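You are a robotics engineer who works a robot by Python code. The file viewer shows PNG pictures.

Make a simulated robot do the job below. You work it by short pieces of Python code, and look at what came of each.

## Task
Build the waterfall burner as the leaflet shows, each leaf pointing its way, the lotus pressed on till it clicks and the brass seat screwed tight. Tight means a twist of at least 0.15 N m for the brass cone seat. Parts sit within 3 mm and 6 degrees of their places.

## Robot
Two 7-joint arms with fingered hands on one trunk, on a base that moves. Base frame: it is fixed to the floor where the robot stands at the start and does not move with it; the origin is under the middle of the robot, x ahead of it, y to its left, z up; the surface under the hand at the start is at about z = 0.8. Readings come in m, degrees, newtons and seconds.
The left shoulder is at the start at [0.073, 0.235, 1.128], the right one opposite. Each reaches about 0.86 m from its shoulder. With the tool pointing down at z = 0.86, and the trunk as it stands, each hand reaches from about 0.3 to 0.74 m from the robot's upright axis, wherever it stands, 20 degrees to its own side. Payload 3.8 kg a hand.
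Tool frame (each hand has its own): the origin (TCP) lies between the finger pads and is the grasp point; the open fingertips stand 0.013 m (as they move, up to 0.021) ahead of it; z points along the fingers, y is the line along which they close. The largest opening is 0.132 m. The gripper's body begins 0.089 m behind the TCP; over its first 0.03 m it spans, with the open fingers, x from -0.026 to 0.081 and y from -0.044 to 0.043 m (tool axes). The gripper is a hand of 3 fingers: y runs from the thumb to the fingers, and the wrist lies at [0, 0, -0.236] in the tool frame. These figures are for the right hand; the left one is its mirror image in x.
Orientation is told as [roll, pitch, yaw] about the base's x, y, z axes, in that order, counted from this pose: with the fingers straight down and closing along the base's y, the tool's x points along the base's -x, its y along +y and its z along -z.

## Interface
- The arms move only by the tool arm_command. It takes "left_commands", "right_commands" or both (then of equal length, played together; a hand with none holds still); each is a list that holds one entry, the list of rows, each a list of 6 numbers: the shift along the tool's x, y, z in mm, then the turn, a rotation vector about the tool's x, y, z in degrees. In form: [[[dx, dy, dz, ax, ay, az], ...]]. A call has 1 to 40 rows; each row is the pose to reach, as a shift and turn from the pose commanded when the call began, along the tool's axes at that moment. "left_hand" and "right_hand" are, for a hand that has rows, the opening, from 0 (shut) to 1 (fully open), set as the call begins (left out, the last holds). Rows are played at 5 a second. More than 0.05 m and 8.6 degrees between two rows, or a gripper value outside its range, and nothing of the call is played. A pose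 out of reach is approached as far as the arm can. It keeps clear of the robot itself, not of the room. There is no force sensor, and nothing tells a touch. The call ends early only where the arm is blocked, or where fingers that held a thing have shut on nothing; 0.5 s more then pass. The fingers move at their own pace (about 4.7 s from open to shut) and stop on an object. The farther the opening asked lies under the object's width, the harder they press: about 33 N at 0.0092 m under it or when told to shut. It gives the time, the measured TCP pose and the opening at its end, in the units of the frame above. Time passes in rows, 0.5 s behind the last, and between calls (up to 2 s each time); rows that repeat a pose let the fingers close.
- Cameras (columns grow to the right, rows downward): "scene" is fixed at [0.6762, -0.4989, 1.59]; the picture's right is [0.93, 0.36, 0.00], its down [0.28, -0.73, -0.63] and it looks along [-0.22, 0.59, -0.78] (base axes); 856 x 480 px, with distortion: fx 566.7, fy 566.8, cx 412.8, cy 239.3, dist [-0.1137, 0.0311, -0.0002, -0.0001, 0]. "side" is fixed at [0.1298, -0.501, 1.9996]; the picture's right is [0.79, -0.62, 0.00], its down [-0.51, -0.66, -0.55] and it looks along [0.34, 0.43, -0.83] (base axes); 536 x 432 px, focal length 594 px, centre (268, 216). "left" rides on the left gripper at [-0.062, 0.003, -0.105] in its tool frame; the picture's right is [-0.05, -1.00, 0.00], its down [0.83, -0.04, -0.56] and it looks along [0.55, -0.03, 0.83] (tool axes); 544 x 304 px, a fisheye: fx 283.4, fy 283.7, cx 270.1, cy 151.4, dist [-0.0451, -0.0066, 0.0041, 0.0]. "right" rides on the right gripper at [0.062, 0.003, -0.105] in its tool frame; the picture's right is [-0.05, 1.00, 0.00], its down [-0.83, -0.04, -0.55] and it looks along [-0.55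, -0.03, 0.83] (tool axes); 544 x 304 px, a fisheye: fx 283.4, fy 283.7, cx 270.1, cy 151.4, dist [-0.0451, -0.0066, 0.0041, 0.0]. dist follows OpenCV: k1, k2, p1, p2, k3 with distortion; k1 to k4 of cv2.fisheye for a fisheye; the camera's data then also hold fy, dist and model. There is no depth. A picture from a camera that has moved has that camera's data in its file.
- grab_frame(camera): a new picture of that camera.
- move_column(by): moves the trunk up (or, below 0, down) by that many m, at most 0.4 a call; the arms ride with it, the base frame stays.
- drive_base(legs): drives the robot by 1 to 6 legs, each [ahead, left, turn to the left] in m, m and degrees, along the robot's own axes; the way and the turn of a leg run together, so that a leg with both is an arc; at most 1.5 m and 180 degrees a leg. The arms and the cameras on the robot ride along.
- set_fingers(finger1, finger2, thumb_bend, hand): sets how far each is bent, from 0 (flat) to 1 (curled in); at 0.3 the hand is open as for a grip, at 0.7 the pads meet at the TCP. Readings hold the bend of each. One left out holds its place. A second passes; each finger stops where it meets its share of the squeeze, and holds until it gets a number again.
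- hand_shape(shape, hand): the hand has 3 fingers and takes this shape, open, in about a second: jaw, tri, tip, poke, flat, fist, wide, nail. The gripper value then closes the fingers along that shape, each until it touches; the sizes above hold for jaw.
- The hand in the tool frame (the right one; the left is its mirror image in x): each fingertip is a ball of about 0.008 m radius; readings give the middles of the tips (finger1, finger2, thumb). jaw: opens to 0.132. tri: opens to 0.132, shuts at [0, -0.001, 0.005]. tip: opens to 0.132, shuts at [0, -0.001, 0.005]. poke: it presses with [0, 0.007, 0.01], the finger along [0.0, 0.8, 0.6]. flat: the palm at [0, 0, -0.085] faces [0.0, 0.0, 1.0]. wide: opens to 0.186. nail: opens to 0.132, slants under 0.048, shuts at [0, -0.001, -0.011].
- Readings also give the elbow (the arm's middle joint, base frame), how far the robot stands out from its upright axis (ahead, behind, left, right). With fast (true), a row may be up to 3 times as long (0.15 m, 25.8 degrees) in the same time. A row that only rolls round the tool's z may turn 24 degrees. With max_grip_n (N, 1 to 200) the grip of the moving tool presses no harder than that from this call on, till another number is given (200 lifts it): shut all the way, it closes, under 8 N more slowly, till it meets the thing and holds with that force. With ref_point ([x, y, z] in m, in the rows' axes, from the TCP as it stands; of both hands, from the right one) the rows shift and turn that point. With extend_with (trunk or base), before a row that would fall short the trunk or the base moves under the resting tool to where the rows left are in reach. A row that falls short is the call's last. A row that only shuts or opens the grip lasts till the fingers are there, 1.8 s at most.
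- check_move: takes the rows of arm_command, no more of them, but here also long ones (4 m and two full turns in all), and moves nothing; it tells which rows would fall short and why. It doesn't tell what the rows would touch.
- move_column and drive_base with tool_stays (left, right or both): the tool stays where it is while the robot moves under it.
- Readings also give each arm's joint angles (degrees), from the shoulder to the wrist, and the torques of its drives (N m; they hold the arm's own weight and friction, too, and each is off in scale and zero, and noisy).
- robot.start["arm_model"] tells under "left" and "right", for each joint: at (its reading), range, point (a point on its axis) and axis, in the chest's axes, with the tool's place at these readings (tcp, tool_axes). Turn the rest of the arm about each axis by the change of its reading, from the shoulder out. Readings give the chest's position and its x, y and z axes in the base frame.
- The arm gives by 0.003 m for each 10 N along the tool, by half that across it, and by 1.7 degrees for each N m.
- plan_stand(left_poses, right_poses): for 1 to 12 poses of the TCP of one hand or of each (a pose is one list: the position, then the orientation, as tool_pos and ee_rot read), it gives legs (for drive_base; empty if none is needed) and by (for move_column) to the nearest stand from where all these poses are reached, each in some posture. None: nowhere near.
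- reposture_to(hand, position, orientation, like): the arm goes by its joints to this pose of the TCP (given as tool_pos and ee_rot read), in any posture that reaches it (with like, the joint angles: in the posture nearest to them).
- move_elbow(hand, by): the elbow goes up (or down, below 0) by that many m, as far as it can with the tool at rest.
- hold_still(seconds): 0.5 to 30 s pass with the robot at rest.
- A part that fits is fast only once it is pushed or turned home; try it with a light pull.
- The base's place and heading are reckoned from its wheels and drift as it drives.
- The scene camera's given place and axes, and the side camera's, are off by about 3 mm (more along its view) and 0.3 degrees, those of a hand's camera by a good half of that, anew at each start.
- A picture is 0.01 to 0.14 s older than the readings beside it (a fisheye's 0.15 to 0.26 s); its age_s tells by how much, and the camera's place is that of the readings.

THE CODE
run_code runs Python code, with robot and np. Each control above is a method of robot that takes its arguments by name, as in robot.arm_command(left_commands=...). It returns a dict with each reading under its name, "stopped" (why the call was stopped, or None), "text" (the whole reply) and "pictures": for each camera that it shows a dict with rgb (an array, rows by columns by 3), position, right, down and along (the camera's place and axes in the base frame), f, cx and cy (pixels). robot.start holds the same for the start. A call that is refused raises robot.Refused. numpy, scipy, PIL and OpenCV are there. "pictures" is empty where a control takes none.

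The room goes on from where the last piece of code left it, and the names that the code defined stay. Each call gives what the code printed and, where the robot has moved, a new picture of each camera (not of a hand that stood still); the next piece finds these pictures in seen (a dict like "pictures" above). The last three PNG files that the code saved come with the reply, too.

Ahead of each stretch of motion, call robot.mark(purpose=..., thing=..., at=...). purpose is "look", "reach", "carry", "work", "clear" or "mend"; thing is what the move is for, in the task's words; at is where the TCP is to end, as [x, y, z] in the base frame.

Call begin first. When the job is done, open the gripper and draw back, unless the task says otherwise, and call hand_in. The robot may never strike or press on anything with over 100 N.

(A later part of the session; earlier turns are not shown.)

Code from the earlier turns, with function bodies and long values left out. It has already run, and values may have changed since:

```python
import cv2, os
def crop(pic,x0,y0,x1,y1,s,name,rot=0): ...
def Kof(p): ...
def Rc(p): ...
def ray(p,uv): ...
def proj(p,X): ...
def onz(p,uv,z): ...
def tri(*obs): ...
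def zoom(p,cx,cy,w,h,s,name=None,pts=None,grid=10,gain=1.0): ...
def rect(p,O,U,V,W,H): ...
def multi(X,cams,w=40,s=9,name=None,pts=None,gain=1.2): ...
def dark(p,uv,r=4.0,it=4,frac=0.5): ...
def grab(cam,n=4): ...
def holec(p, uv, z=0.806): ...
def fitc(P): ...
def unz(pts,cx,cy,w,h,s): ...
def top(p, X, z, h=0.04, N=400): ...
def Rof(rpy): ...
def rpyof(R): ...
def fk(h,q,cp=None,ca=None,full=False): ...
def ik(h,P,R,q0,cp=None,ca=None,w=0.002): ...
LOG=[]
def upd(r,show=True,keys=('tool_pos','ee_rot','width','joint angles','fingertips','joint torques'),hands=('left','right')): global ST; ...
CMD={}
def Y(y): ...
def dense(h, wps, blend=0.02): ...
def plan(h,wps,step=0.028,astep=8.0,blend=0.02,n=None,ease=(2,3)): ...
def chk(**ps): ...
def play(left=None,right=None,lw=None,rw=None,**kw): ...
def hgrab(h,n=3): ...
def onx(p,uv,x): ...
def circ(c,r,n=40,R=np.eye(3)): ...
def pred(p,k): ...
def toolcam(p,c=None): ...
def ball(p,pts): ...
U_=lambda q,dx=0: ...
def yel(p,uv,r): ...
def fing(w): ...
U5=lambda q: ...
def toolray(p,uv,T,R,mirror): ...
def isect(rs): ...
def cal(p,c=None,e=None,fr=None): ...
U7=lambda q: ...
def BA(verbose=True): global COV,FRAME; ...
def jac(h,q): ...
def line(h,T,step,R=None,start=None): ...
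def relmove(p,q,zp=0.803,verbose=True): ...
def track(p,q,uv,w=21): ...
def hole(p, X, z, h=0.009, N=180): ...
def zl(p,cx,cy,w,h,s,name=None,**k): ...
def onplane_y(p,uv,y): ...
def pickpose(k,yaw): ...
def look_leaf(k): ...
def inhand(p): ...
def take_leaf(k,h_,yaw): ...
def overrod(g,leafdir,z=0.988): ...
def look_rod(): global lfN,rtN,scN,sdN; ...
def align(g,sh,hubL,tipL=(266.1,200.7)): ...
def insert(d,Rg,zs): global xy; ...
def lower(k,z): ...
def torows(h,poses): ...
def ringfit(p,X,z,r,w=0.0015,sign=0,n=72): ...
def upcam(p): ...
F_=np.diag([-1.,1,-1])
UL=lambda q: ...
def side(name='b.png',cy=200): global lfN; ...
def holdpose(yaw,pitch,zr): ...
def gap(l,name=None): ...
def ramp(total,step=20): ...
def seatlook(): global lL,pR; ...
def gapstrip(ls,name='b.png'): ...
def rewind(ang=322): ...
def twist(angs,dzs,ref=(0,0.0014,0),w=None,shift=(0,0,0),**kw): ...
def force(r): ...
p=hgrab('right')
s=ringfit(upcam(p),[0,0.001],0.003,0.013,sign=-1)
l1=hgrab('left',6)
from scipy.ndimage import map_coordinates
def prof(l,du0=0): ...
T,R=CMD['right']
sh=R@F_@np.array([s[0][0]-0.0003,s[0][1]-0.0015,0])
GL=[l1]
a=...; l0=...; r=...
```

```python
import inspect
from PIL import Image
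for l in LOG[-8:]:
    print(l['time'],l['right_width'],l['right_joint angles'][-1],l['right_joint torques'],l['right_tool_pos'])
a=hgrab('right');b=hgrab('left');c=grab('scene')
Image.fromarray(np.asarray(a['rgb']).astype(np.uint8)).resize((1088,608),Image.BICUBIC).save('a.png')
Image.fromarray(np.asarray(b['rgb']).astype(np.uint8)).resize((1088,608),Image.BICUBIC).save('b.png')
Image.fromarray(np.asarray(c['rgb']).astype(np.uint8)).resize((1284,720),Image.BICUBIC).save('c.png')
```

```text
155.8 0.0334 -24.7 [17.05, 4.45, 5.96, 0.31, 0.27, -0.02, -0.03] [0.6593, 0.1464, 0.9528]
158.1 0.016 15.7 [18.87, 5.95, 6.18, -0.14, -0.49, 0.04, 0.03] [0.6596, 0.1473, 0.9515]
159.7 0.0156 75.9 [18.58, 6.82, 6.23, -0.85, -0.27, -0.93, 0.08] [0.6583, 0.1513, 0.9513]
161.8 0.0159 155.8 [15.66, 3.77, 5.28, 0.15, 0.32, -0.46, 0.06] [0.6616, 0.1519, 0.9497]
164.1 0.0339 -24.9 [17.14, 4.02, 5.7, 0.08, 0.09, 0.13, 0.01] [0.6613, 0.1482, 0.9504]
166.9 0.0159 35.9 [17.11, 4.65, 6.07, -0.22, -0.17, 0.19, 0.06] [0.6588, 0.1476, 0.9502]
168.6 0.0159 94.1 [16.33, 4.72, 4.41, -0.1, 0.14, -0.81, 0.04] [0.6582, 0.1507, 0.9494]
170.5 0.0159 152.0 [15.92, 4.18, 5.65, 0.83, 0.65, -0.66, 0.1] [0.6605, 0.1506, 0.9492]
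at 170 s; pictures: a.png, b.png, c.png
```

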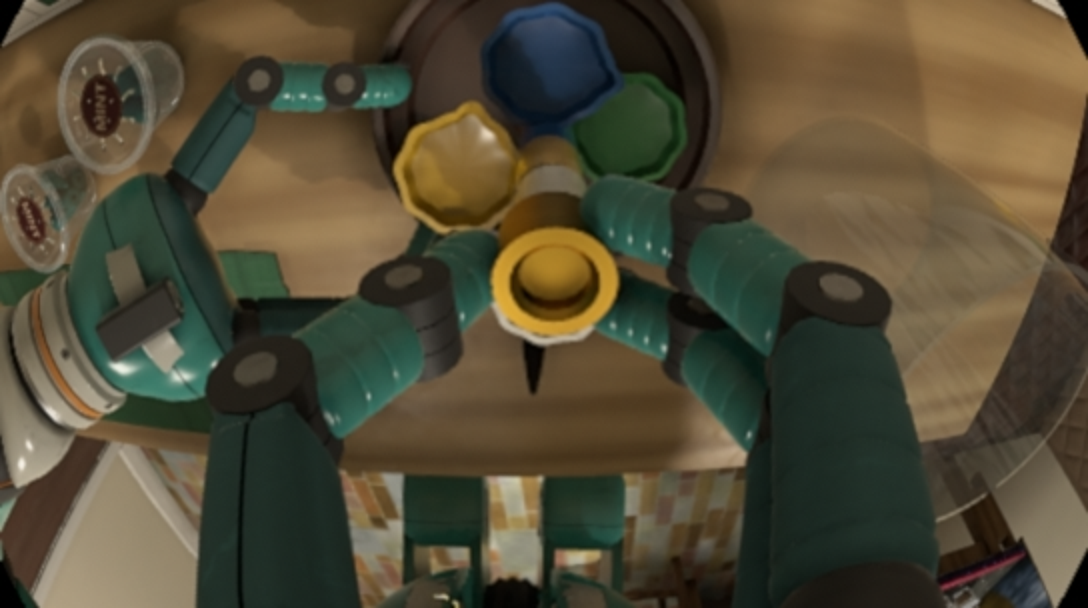

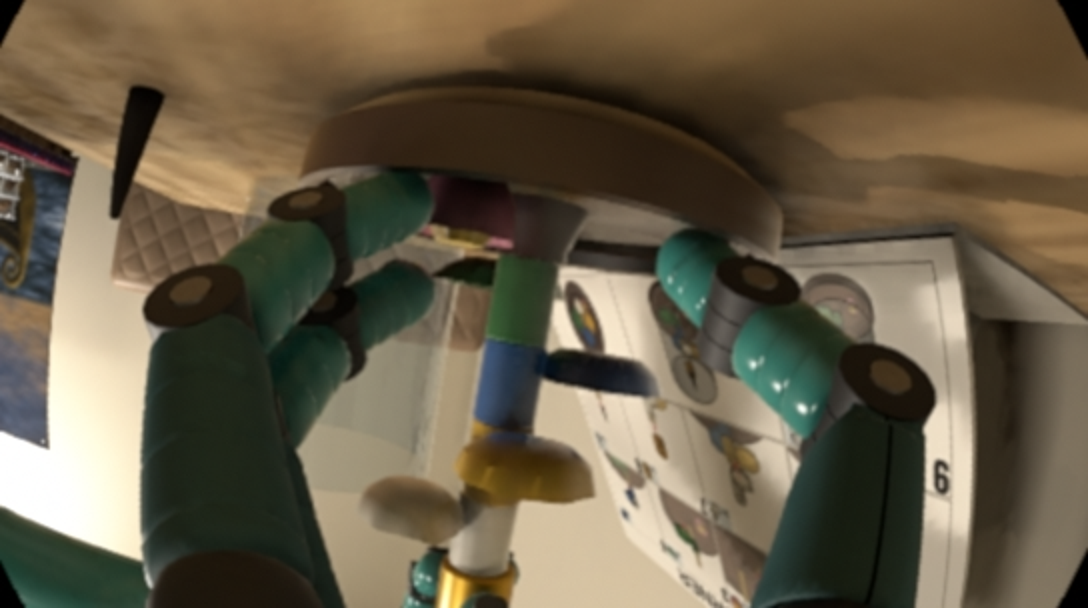

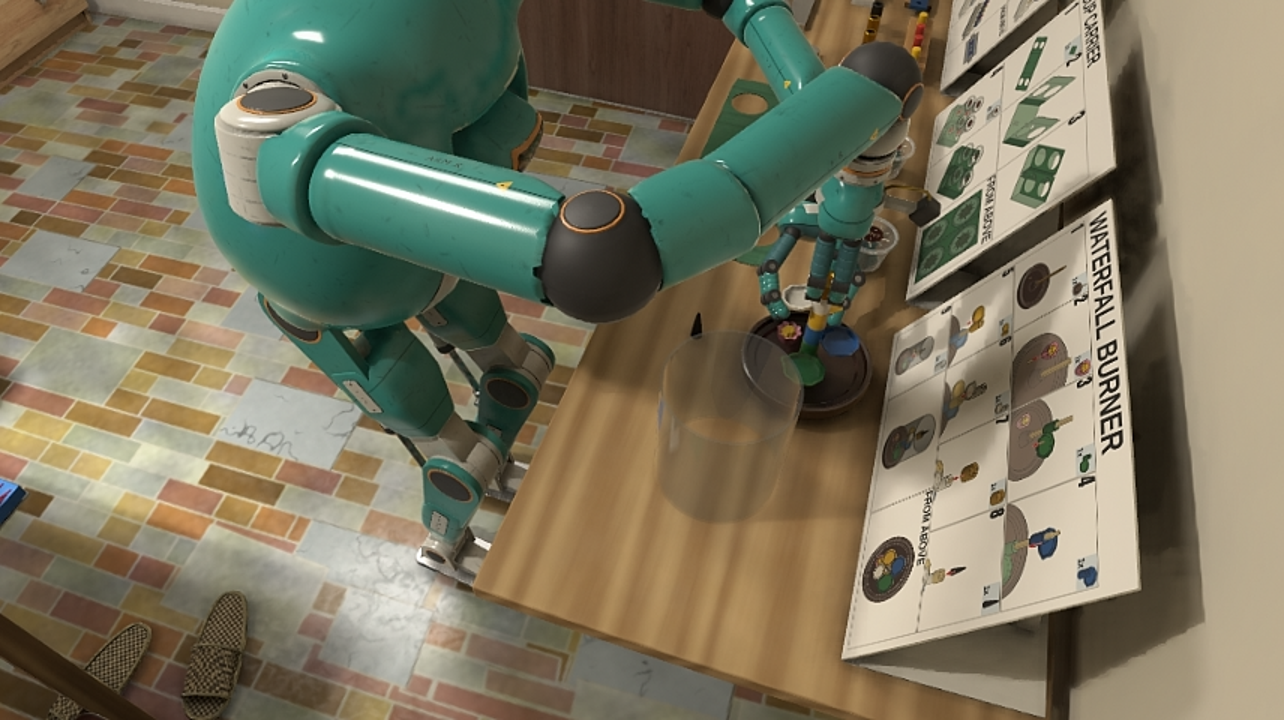

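```python
robot.mark(purpose='work',thing='brass seat',at=[0.6597,0.148,0.948])
lPrev=hgrab('left')
a=np.r_[0,-ramp(180,23.5),-180]
r=twist(a,a*0,ref=(0,0.0015,0),w=0.035/0.132,shift=(0,0,0.001))
s=ringfit(upcam(hgrab('right')),[0,0.001],0.003,0.013,sign=-1);print(s)
R=CMD['right'][1];sh=R@F_@np.array([s[0][0]-0.0003,s[0][1]-0.0015,0]);print(sh,force(r))
```

```text
t 173.0 stopped None
right tool_pos=[0.6603, 0.1479, 0.9497] ee_rot=[0.2, -0.1, 4.0] width=0.034 joint angles=[109.6, 38.4, -68.4, 79.8, 92.5, -96.1, -28.5] fingertips=[[0.012, 0.0255, 0.0047], [-0.0122, 0.0248, 0.0048], [-0.0003, -0.0255, 0.0038]] joint torques=[18.1, 4.48, 5.67, -0.43, 0.16, 0.03, 0.03]
cmd [0.6598 0.1466 0.9486] 4.0 err [0.5 1.3 1.1] rot [ 0.21 -0.09  0.  ] L torques [6.57, 9.6, 1.18, 0.46, -0.36, 1.09, 0.13]
(array([0.0013, 0.0008, 0.003 ]), np.float64(0.01327), np.float64(0.27))
[ 0.001  -0.0006  0.    ] [ 0.245  -0.1261  1.2079 -0.0347]
at 173 s; pictures: scene, right, side
```

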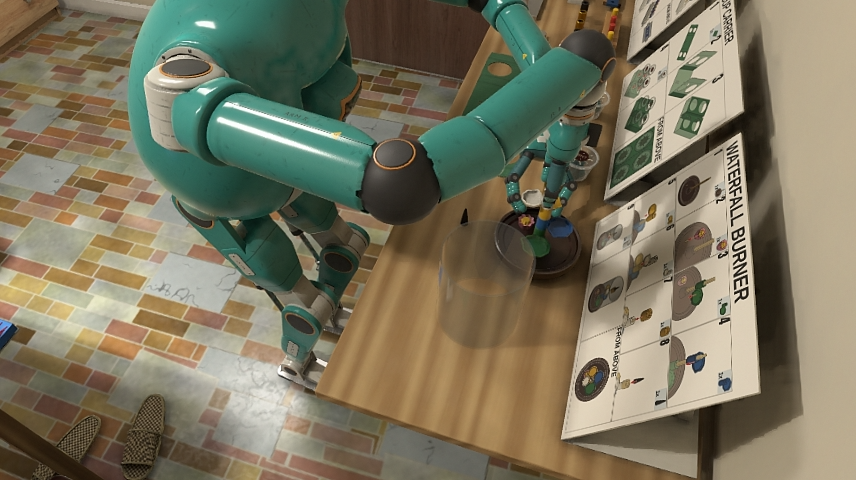

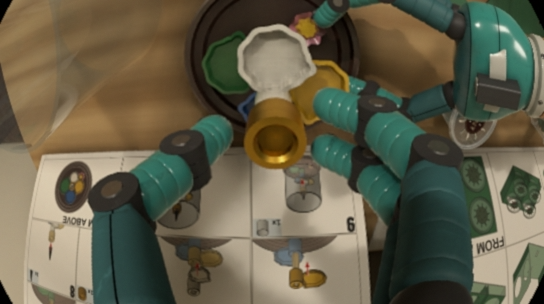

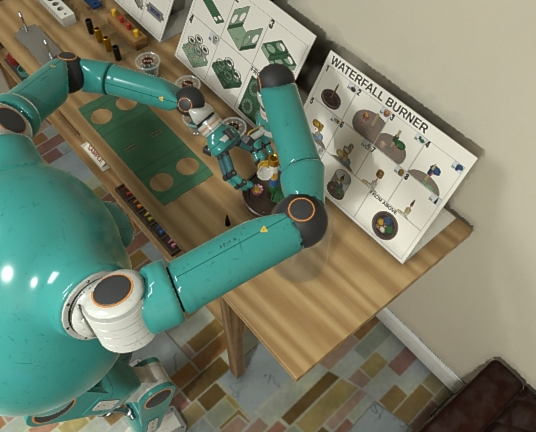

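```python
a=np.r_[0,0,0,0,0,ramp(45,9)]
r=twist(a,a/45*0.6,ref=(0,0.0015,0),w=0.0,shift=np.array([0.0008,-0.0005,0]),max_grip_n=22)
seatlook();print(force(r))
```

```text
t 175.7 stopped None
right tool_pos=[0.6603, 0.1476, 0.9493] ee_rot=[0.3, 0.0, -41.0] width=0.0175 joint angles=[110.0, 38.5, -69.1, 79.9, 92.8, -95.7, 16.6] fingertips=[[0.0124, 0.0163, 0.005], [-0.0111, 0.016, 0.0048], [-0.0005, -0.0157, 0.0042]] joint torques=[17.97, 4.19, 6.25, -0.03, -0.27, 0.39, -0.07]
cmd [0.6595 0.1464 0.948 ] -41.0 err [0.8 1.2 1.3] rot [ 0.23 -0.2  -0.  ] L torques [6.16, 8.92, 1.41, -0.19, -0.25, 1.24, 0.0]
white edge 287.1 seat edge 289.2 px 2.1
(array([0.0007, 0.0016, 0.0016]), np.float64(0.01357), np.float64(0.15))
left view [[-1.2999999523162842, 0.20000000298023224], [4.199999809265137, 2.200000047683716], [-0.10000000149011612, 1.2999999523162842], [3.200000047683716, 1.899999976158142], [3.200000047683716, 3.299999952316284], [2.799999952316284, 4.199999809265137], [0.5, 3.9000000953674316]]
[2.4209 0.648  0.6116 0.0768]
at 176 s; pictures: scene, right, side, b.png
```

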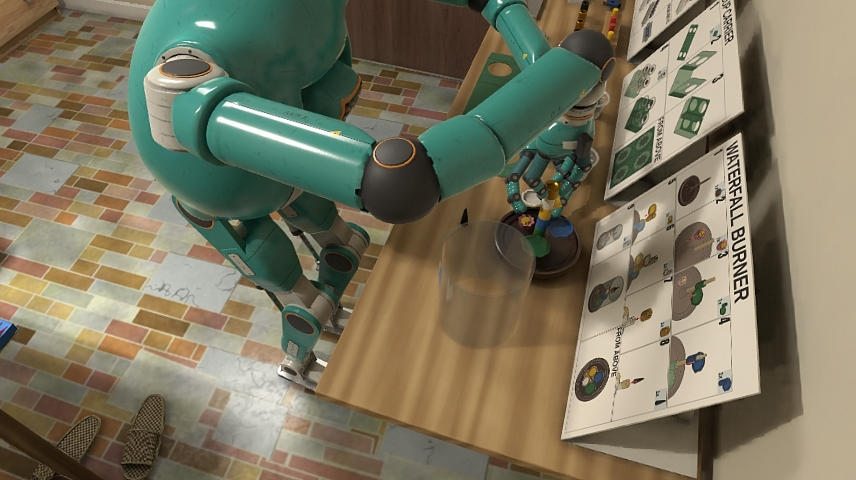

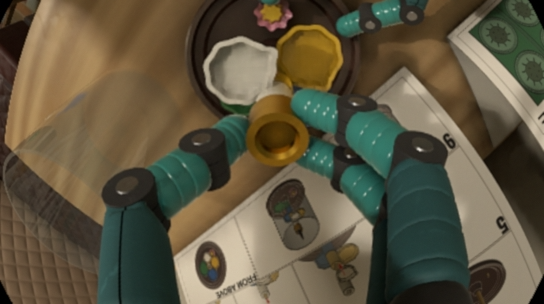

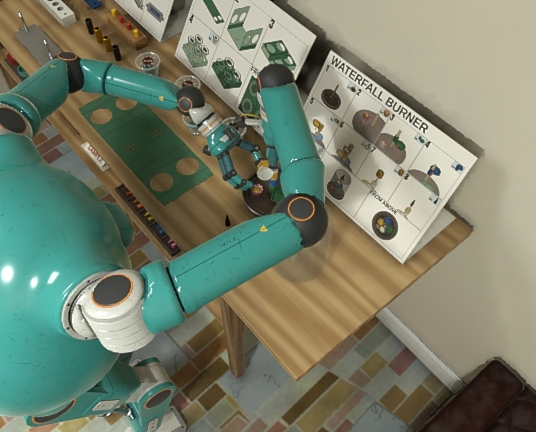

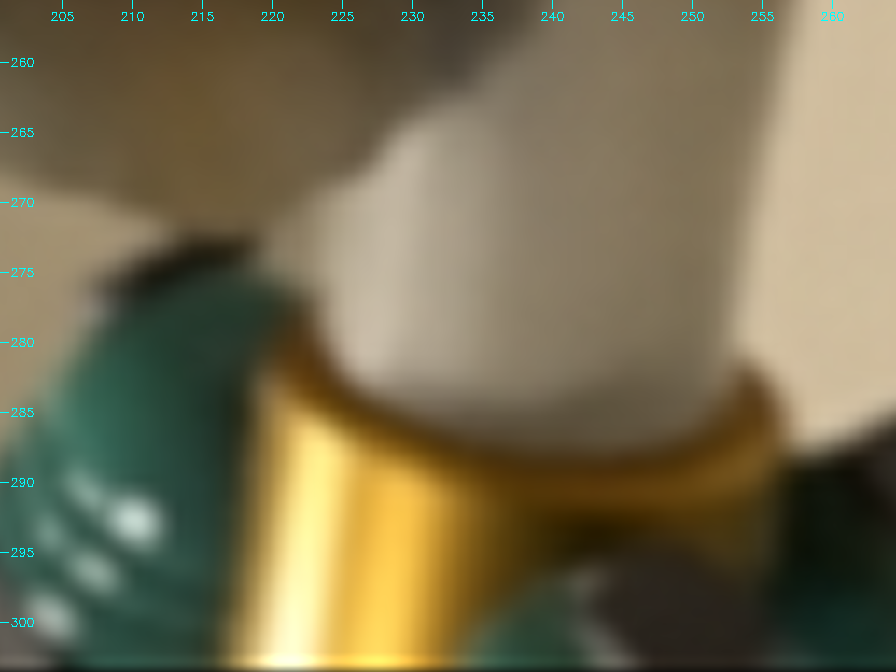

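```python
a=ramp(60,12)
r=twist(a,a/360*1.0,ref=(0,0.0015,0))
seatlook();print(force(r))
```

```text
t 177.3 stopped None
right tool_pos=[0.6595, 0.1489, 0.9492] ee_rot=[0.0, 0.3, -101.0] width=0.0174 joint angles=[111.0, 38.8, -71.2, 80.1, 94.2, -94.0, 76.7] fingertips=[[0.0124, 0.0163, 0.005], [-0.0111, 0.016, 0.0048], [-0.0005, -0.0157, 0.0042]] joint torques=[16.7, 3.71, 5.49, -0.27, -0.35, 0.32, 0.01]
cmd [0.659  0.1479 0.9478] -101.0 err [0.5 1.  1.4] rot [ 0.29 -0.06 -0.  ] L torques [6.38, 9.37, 1.47, 0.73, -0.26, 1.3, 0.1]
white edge 287.2 seat edge 290.2 px 3.0
(array([0.0006, 0.0016, 0.0016]), np.float64(0.01347), np.float64(0.16))
left view [[-1.2999999523162842, 0.4000000059604645], [4.199999809265137, 1.7999999523162842], [0.6000000238418579, 0.8999999761581421], [3.0, 1.899999976158142], [2.5999999046325684, 3.0], [2.700000047683716, 4.0], [1.2000000476837158, 3.799999952316284]]
[ 2.5502  0.354  -1.9604 -0.001 ]
at 177 s; pictures: scene, right, side, b.png
```

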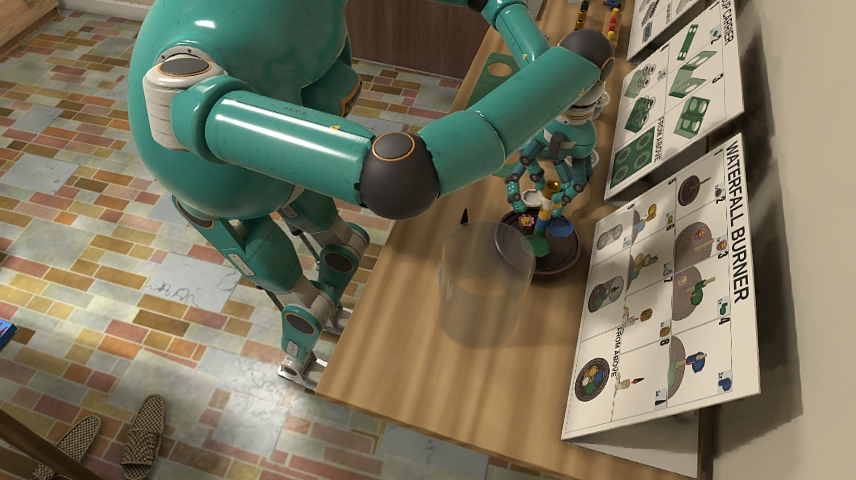

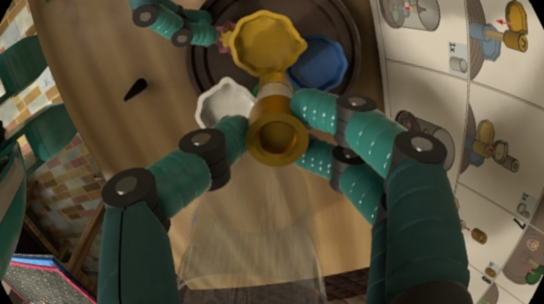

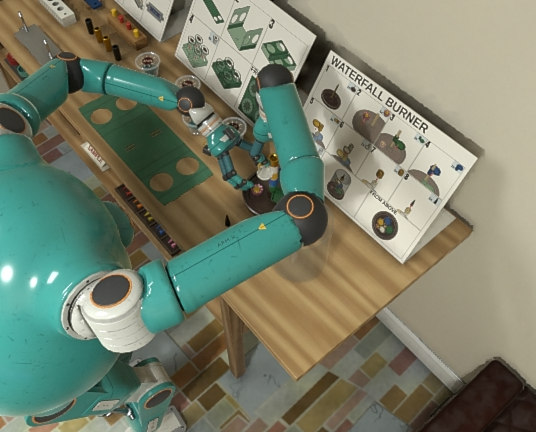

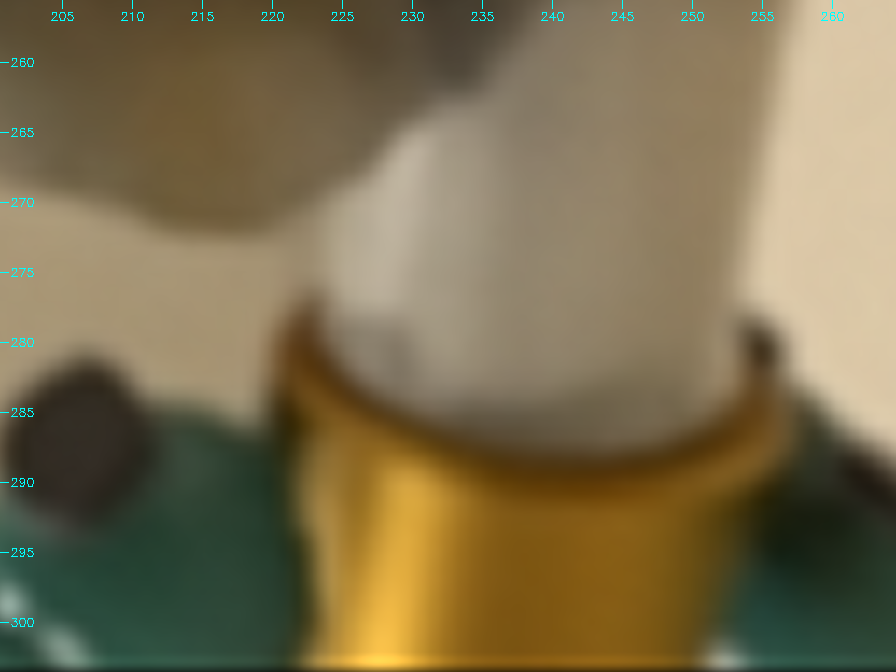

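```python
lA=lL
a=ramp(80,14)
r=twist(a,a/360*1.0,ref=(0,0.0015,0))
seatlook();print(force(r))
```

```text
t 179.1 stopped None
right tool_pos=[0.6604, 0.1519, 0.9491] ee_rot=[0.0, 0.1, 179.0] width=0.0174 joint angles=[112.3, 38.7, -72.8, 79.5, 95.3, -93.2, 156.4] fingertips=[[0.0124, 0.0163, 0.005], [-0.0111, 0.016, 0.0048], [-0.0005, -0.0157, 0.0042]] joint torques=[16.41, 5.41, 4.79, -1.24, -0.28, -0.41, 0.07]
cmd [0.6605 0.1491 0.9476] 179.0 err [-0.1  2.8  1.5] rot [-0.  -0.1 -0. ] L torques [6.32, 9.39, 0.87, 0.2, -0.37, 1.2, 0.19]
white edge 286.2 seat edge 288.2 px 2.0
(array([0.0011, 0.0017, 0.0016]), np.float64(0.01363), np.float64(0.14))
left view [[-1.0, 0.10000000149011612], [3.799999952316284, 1.7999999523162842], [0.4000000059604645, 0.699999988079071], [3.200000047683716, 1.5], [2.200000047683716, 2.299999952316284], [3.5999999046325684, 3.4000000953674316], [1.100000023841858, 3.700000047683716]]
[ 1.1947 -2.5626 -1.1441 -0.0782]
at 179 s; pictures: scene, right, side, b.png
```

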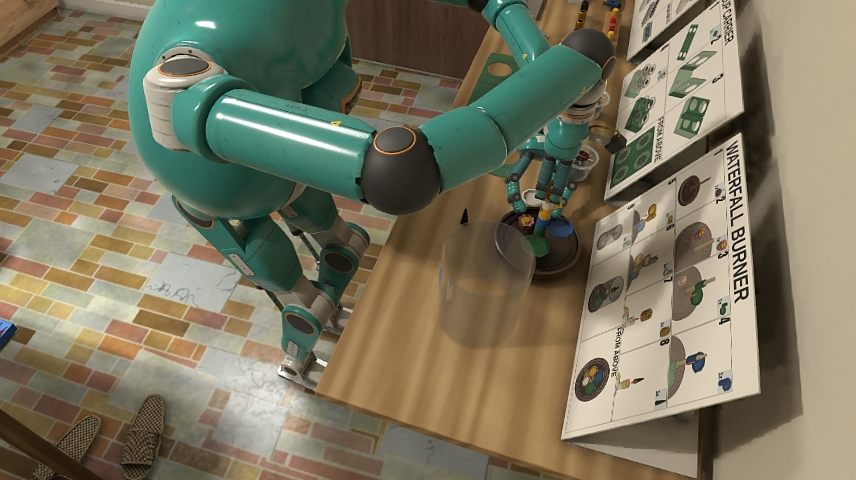

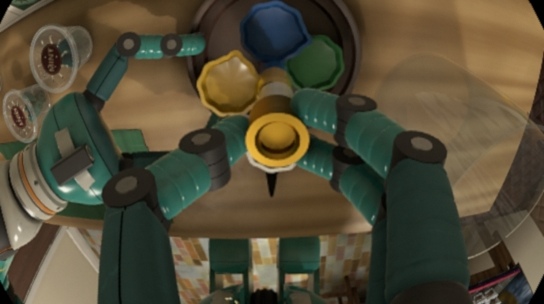

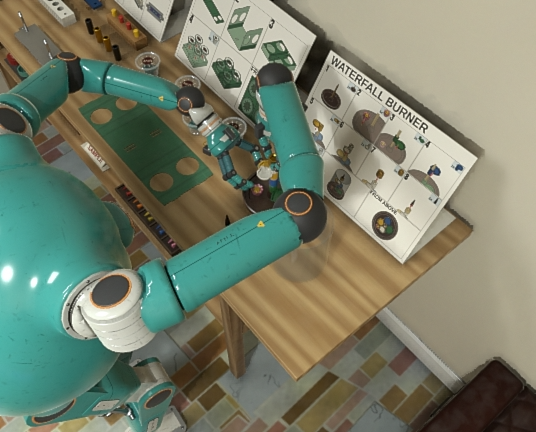

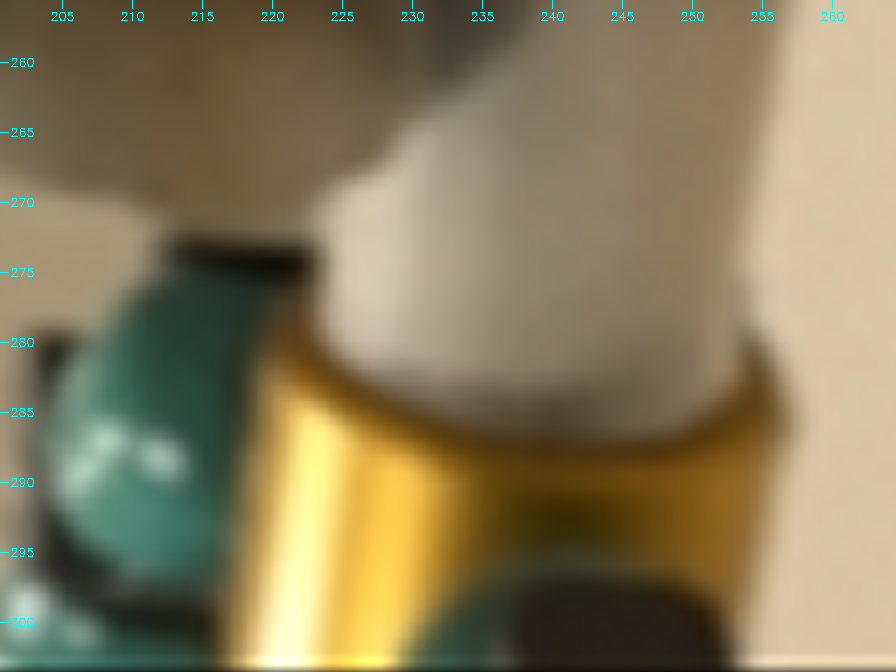

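```python
lB=lL
a=np.r_[0,-ramp(185,23.5),-185]
r=twist(a,a*0,ref=(0,0.0015,0),w=0.035/0.132,shift=(0,0,0.0005))
s=ringfit(upcam(hgrab('right')),[0,0.001],0.003,0.013,sign=-1);print(s)
R=CMD['right'][1];sh=R@F_@np.array([s[0][0]-0.0003,s[0][1]-0.0015,0]);print(sh,force(r))
lC=hgrab('left');gap(lC,'b.png')
```

```text
t 182.5 stopped None
right tool_pos=[0.6613, 0.1468, 0.9496] ee_rot=[0.2, 0.1, 3.9] width=0.035 joint angles=[110.1, 38.5, -69.4, 79.6, 93.2, -95.5, -28.7] fingertips=[[0.0121, 0.0259, 0.0059], [-0.0118, 0.0244, 0.0047], [-0.0003, -0.025, 0.0037]] joint torques=[17.01, 4.79, 6.29, 1.0, 0.18, 0.06, 0.06]
cmd [0.6606 0.1461 0.9481] 4.0 err [0.7 0.7 1.5] rot [ 0.19  0.11 -0.1 ] L torques [6.56, 8.85, 1.04, 0.45, -0.4, 1.05, 0.16]
(array([0.0002, 0.0019, 0.003 ]), np.float64(0.01325), np.float64(0.2))
[-0.0001  0.0003  0.    ] [ 0.0191  0.0793  0.3149 -0.052 ]
white edge 286.9 seat edge 288.3 px 1.4
at 182 s; pictures: scene, right, side, b.png
```

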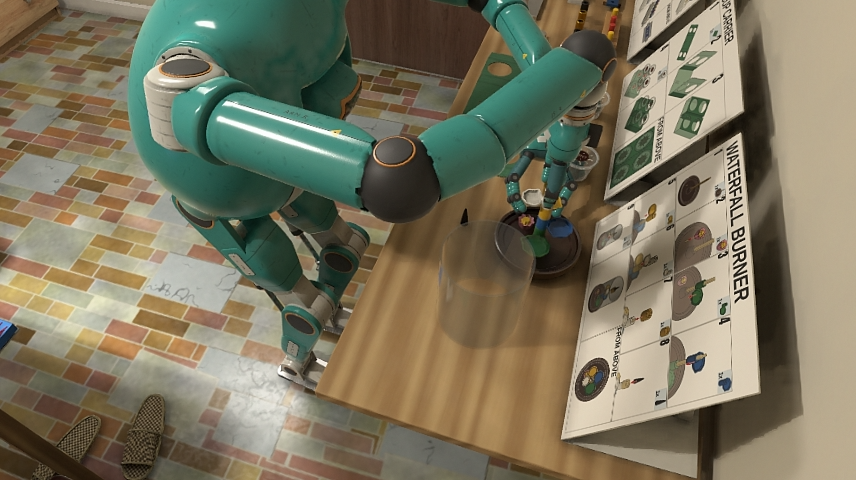

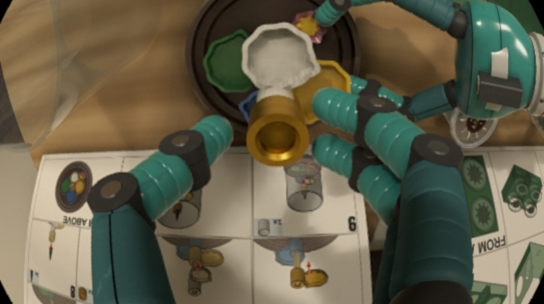

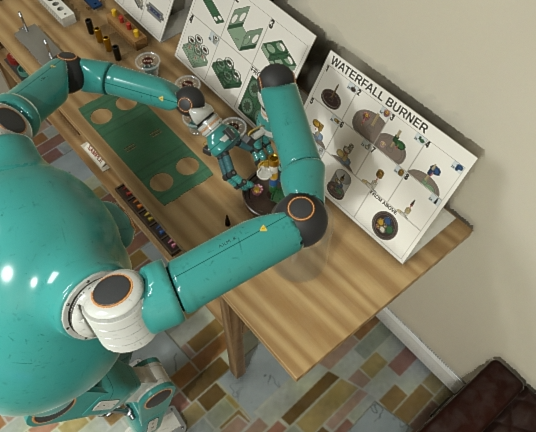

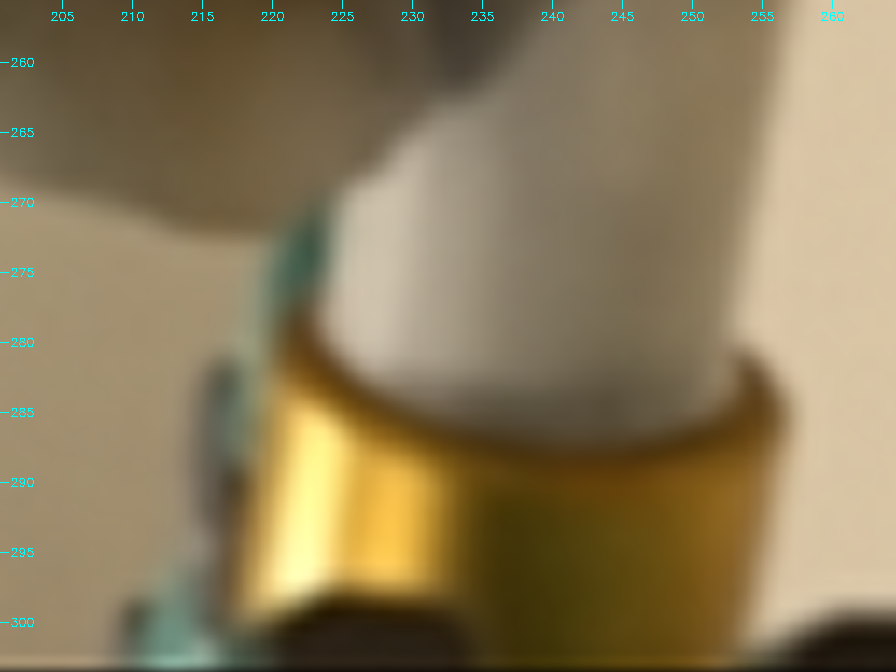

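```python
a=np.r_[0,0,0,0,0,ramp(45,9)]
r=twist(a,a/45*0.6,ref=(0,0.0015,0),w=0.0,shift=np.array([-0.0001,0.0002,0]),max_grip_n=22)
seatlook();print(force(r))
```

```text
t 185.9 stopped None
right tool_pos=[0.6597, 0.1502, 0.9481] ee_rot=[-0.1, 0.2, -40.9] width=0.0174 joint angles=[110.5, 38.6, -70.0, 79.8, 93.5, -95.3, 16.4] fingertips=[[0.0119, 0.0157, 0.0053], [-0.0123, 0.0173, 0.0053], [-0.0002, -0.0163, 0.0046]] joint torques=[16.71, 4.34, 4.69, -0.55, -0.17, 0.12, 0.06]
cmd [0.6594 0.1466 0.9475] -41.0 err [0.3 3.6 0.6] rot [0.06 0.22 0.1 ] L torques [6.6, 8.45, 1.39, -0.03, -0.18, 1.3, -0.04]
white edge 287.1 seat edge 289.1 px 2.0
(array([-0.0009,  0.0017,  0.0016]), np.float64(0.01269), np.float64(0.63))
left view [[-1.100000023841858, 0.5], [4.400000095367432, 1.899999976158142], [0.4000000059604645, 0.800000011920929], [3.0999999046325684, 2.0], [2.0, 2.700000047683716], [4.599999904632568, 4.0], [1.399999976158142, 4.800000190734863]]
[ 1.6121 -0.2974 -1.9703 -0.0603]
at 186 s; pictures: scene, right, side, b.png
```

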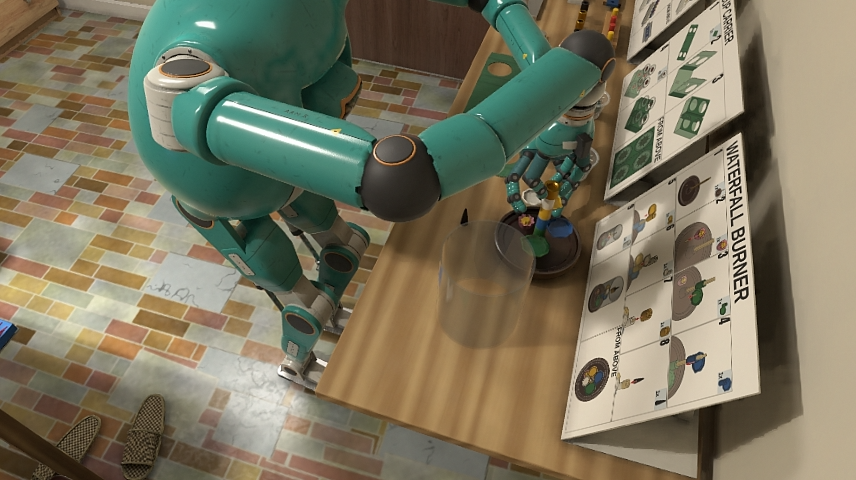

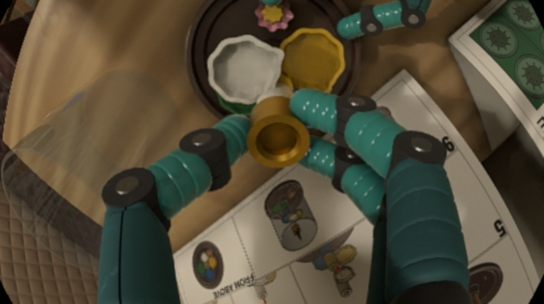

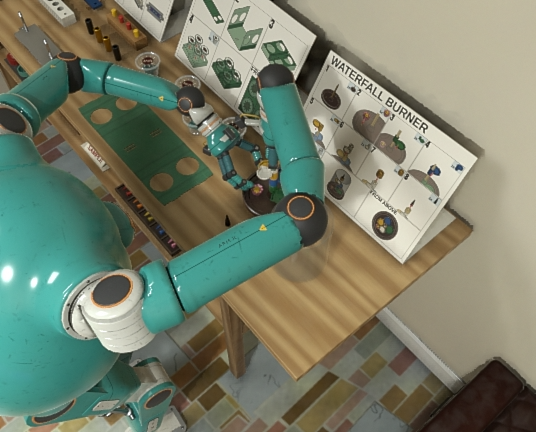

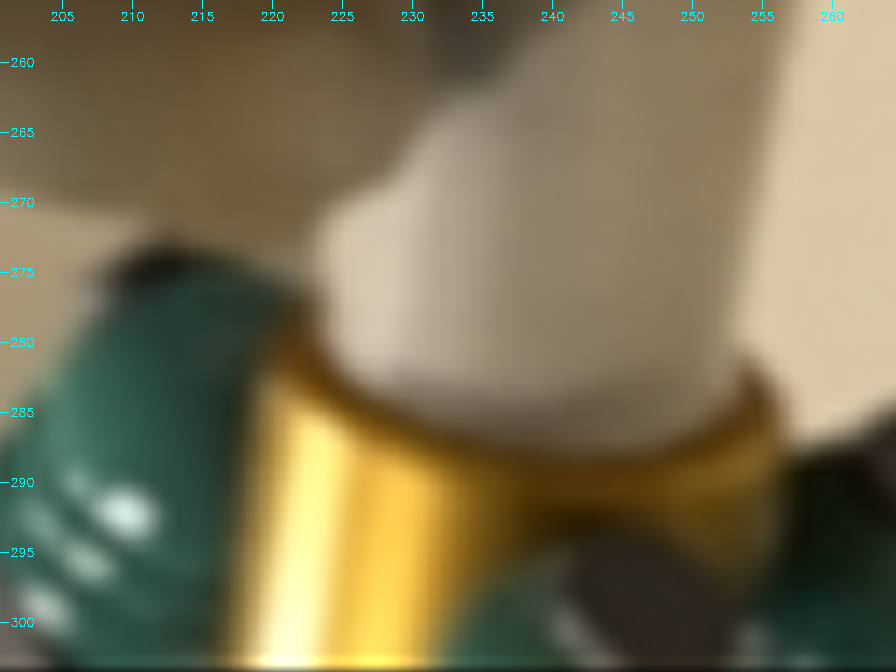

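```python
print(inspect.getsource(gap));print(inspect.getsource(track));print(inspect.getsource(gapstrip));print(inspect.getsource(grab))
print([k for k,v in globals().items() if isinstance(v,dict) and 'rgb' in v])
def crop(p,x0,y0,x1,y1,s=10):
    return cv2.resize(np.asarray(p['rgb'])[y0:y1,x0:x1].astype(np.float32),None,fx=s,fy=s,interpolation=cv2.INTER_CUBIC)
A=crop(lPrev,210,255,265,304);B=crop(lB,210,255,265,304)
Image.fromarray(np.clip(np.hstack([A,B,128+2*(B-A)]),0,255).astype(np.uint8)).save('a.png')
A=crop(lPrev,170,80,340,304,3);B=crop(lB,170,80,340,304,3)
Image.fromarray(np.clip(np.hstack([A,B,128+3*(B-A)]),0,255).astype(np.uint8)).save('b.png')
```

```text
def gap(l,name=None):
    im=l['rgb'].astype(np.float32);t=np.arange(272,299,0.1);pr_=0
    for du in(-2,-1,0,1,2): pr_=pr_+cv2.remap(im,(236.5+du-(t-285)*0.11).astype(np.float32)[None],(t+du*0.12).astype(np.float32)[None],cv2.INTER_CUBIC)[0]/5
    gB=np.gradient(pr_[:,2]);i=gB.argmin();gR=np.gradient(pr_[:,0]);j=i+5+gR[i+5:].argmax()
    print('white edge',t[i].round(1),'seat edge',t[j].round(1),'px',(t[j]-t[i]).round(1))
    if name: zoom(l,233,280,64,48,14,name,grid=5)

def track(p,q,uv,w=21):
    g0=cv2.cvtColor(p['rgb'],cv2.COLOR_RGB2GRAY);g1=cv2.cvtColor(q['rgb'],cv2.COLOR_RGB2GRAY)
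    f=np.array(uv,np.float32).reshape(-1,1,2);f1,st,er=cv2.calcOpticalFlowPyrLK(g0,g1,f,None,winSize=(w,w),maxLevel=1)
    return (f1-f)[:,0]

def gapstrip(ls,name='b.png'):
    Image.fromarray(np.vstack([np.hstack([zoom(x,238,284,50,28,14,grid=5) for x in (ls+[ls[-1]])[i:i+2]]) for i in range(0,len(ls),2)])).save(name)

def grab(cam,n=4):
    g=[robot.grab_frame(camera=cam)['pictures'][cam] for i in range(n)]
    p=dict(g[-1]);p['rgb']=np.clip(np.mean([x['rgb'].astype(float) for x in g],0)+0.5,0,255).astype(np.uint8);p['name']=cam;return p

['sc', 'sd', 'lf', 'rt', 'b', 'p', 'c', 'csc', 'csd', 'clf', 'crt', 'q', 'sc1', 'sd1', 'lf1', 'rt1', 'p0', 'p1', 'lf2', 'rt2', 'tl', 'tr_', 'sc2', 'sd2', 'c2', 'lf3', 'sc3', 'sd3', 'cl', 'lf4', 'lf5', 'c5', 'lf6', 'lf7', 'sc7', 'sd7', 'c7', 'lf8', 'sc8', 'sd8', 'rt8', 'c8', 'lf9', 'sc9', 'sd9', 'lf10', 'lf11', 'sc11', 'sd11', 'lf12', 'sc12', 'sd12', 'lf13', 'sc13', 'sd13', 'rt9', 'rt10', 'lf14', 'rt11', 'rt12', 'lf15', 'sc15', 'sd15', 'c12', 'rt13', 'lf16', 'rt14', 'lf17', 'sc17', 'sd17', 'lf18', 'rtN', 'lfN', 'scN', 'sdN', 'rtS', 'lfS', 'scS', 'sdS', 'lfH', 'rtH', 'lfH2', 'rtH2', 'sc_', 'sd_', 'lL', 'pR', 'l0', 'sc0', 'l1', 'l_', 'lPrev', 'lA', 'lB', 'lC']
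at 186 s; pictures: a.png, b.png
```

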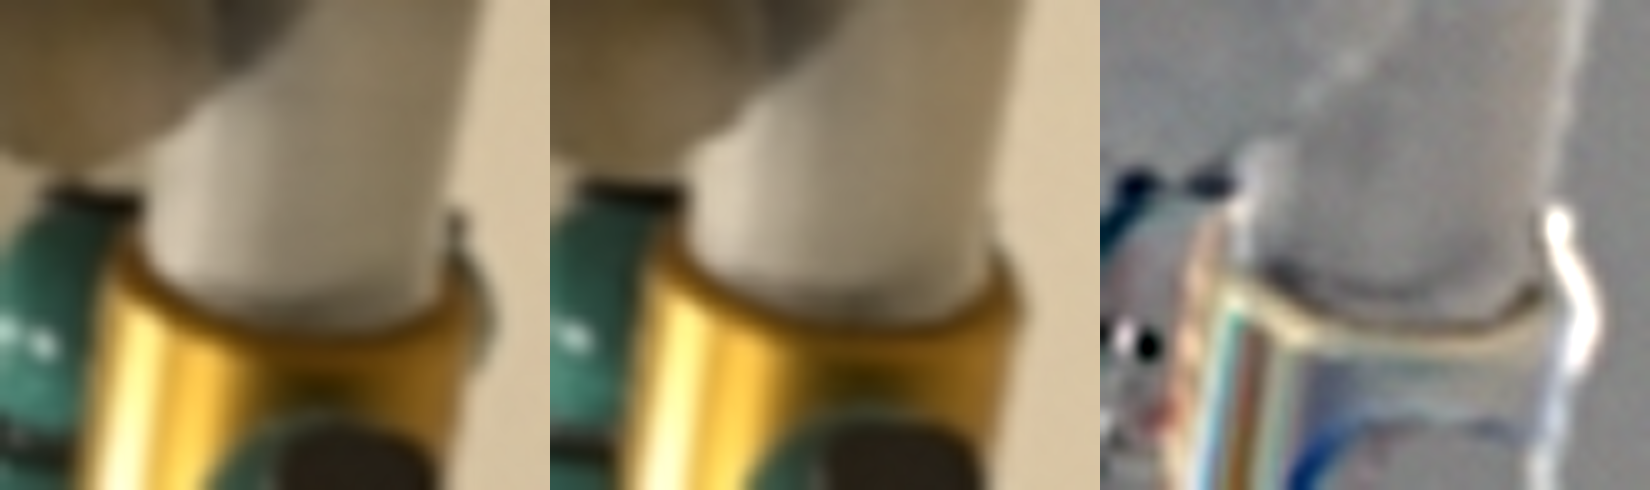

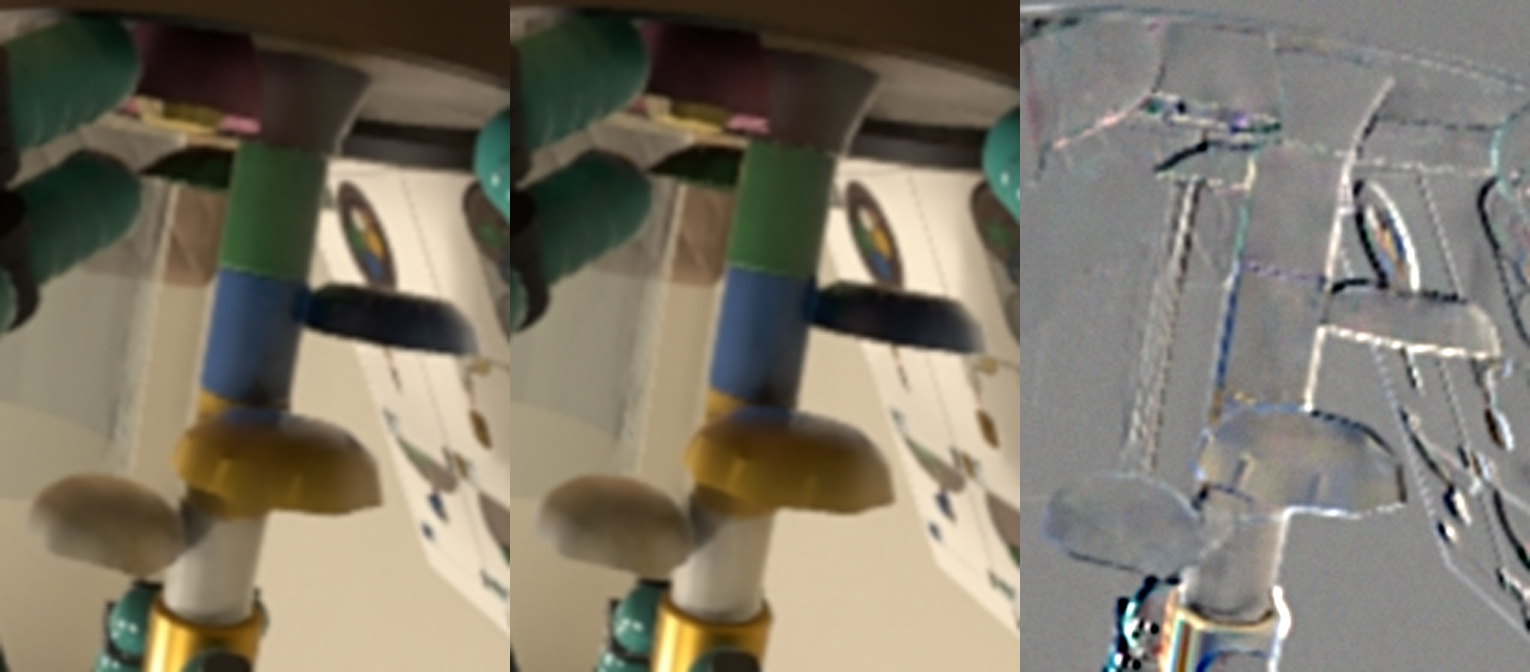

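```python
lD=lL
a=ramp(60,12)
r=twist(a,a/360*1.0,ref=(0,0.0015,0))
seatlook();print(force(r))
lE=lL
def cmp(p,q):
    A=crop(p,210,255,265,304);B=crop(q,210,255,265,304)
    Image.fromarray(np.clip(np.hstack([A,B,128+2*(B-A)]),0,255).astype(np.uint8)).save('a.png')
    A=crop(p,170,80,340,304,3);B=crop(q,170,80,340,304,3)
    Image.fromarray(np.clip(np.hstack([A,B,128+3*(B-A)]),0,255).astype(np.uint8)).save('b.png')
cmp(lA,lE)
```

```text
t 187.7 stopped None
right tool_pos=[0.659, 0.153, 0.9486] ee_rot=[0.1, 0.5, -100.7] width=0.0167 joint angles=[111.0, 38.5, -70.4, 80.2, 93.8, -94.4, 76.9] fingertips=[[0.0122, 0.0096, 0.0026], [-0.0132, 0.0192, 0.0054], [0.0001, -0.0163, 0.0024]] joint torques=[15.56, 8.91, 4.51, -1.84, -0.81, -2.15, 0.11]
cmd [0.6589 0.1481 0.9473] -101.0 err [0.1 4.9 1.3] rot [ 0.47 -0.19  0.3 ] L torques [5.81, 9.99, 1.11, -0.64, -0.39, 1.51, 0.11]
white edge 285.9 seat edge 287.9 px 2.0
(array([0.0044, 0.0017, 0.0016]), np.float64(0.01345), np.float64(0.4))
left view [[-1.2999999523162842, -0.10000000149011612], [3.4000000953674316, 1.399999976158142], [-0.30000001192092896, 0.6000000238418579], [2.200000047683716, 1.5], [1.2999999523162842, 1.600000023841858], [4.300000190734863, 3.0999999046325684], [0.800000011920929, 4.199999809265137]]
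[  0.2251 -10.1491   0.7038  -0.1167]
at 188 s; pictures: scene, right, side, a.png, b.png
```

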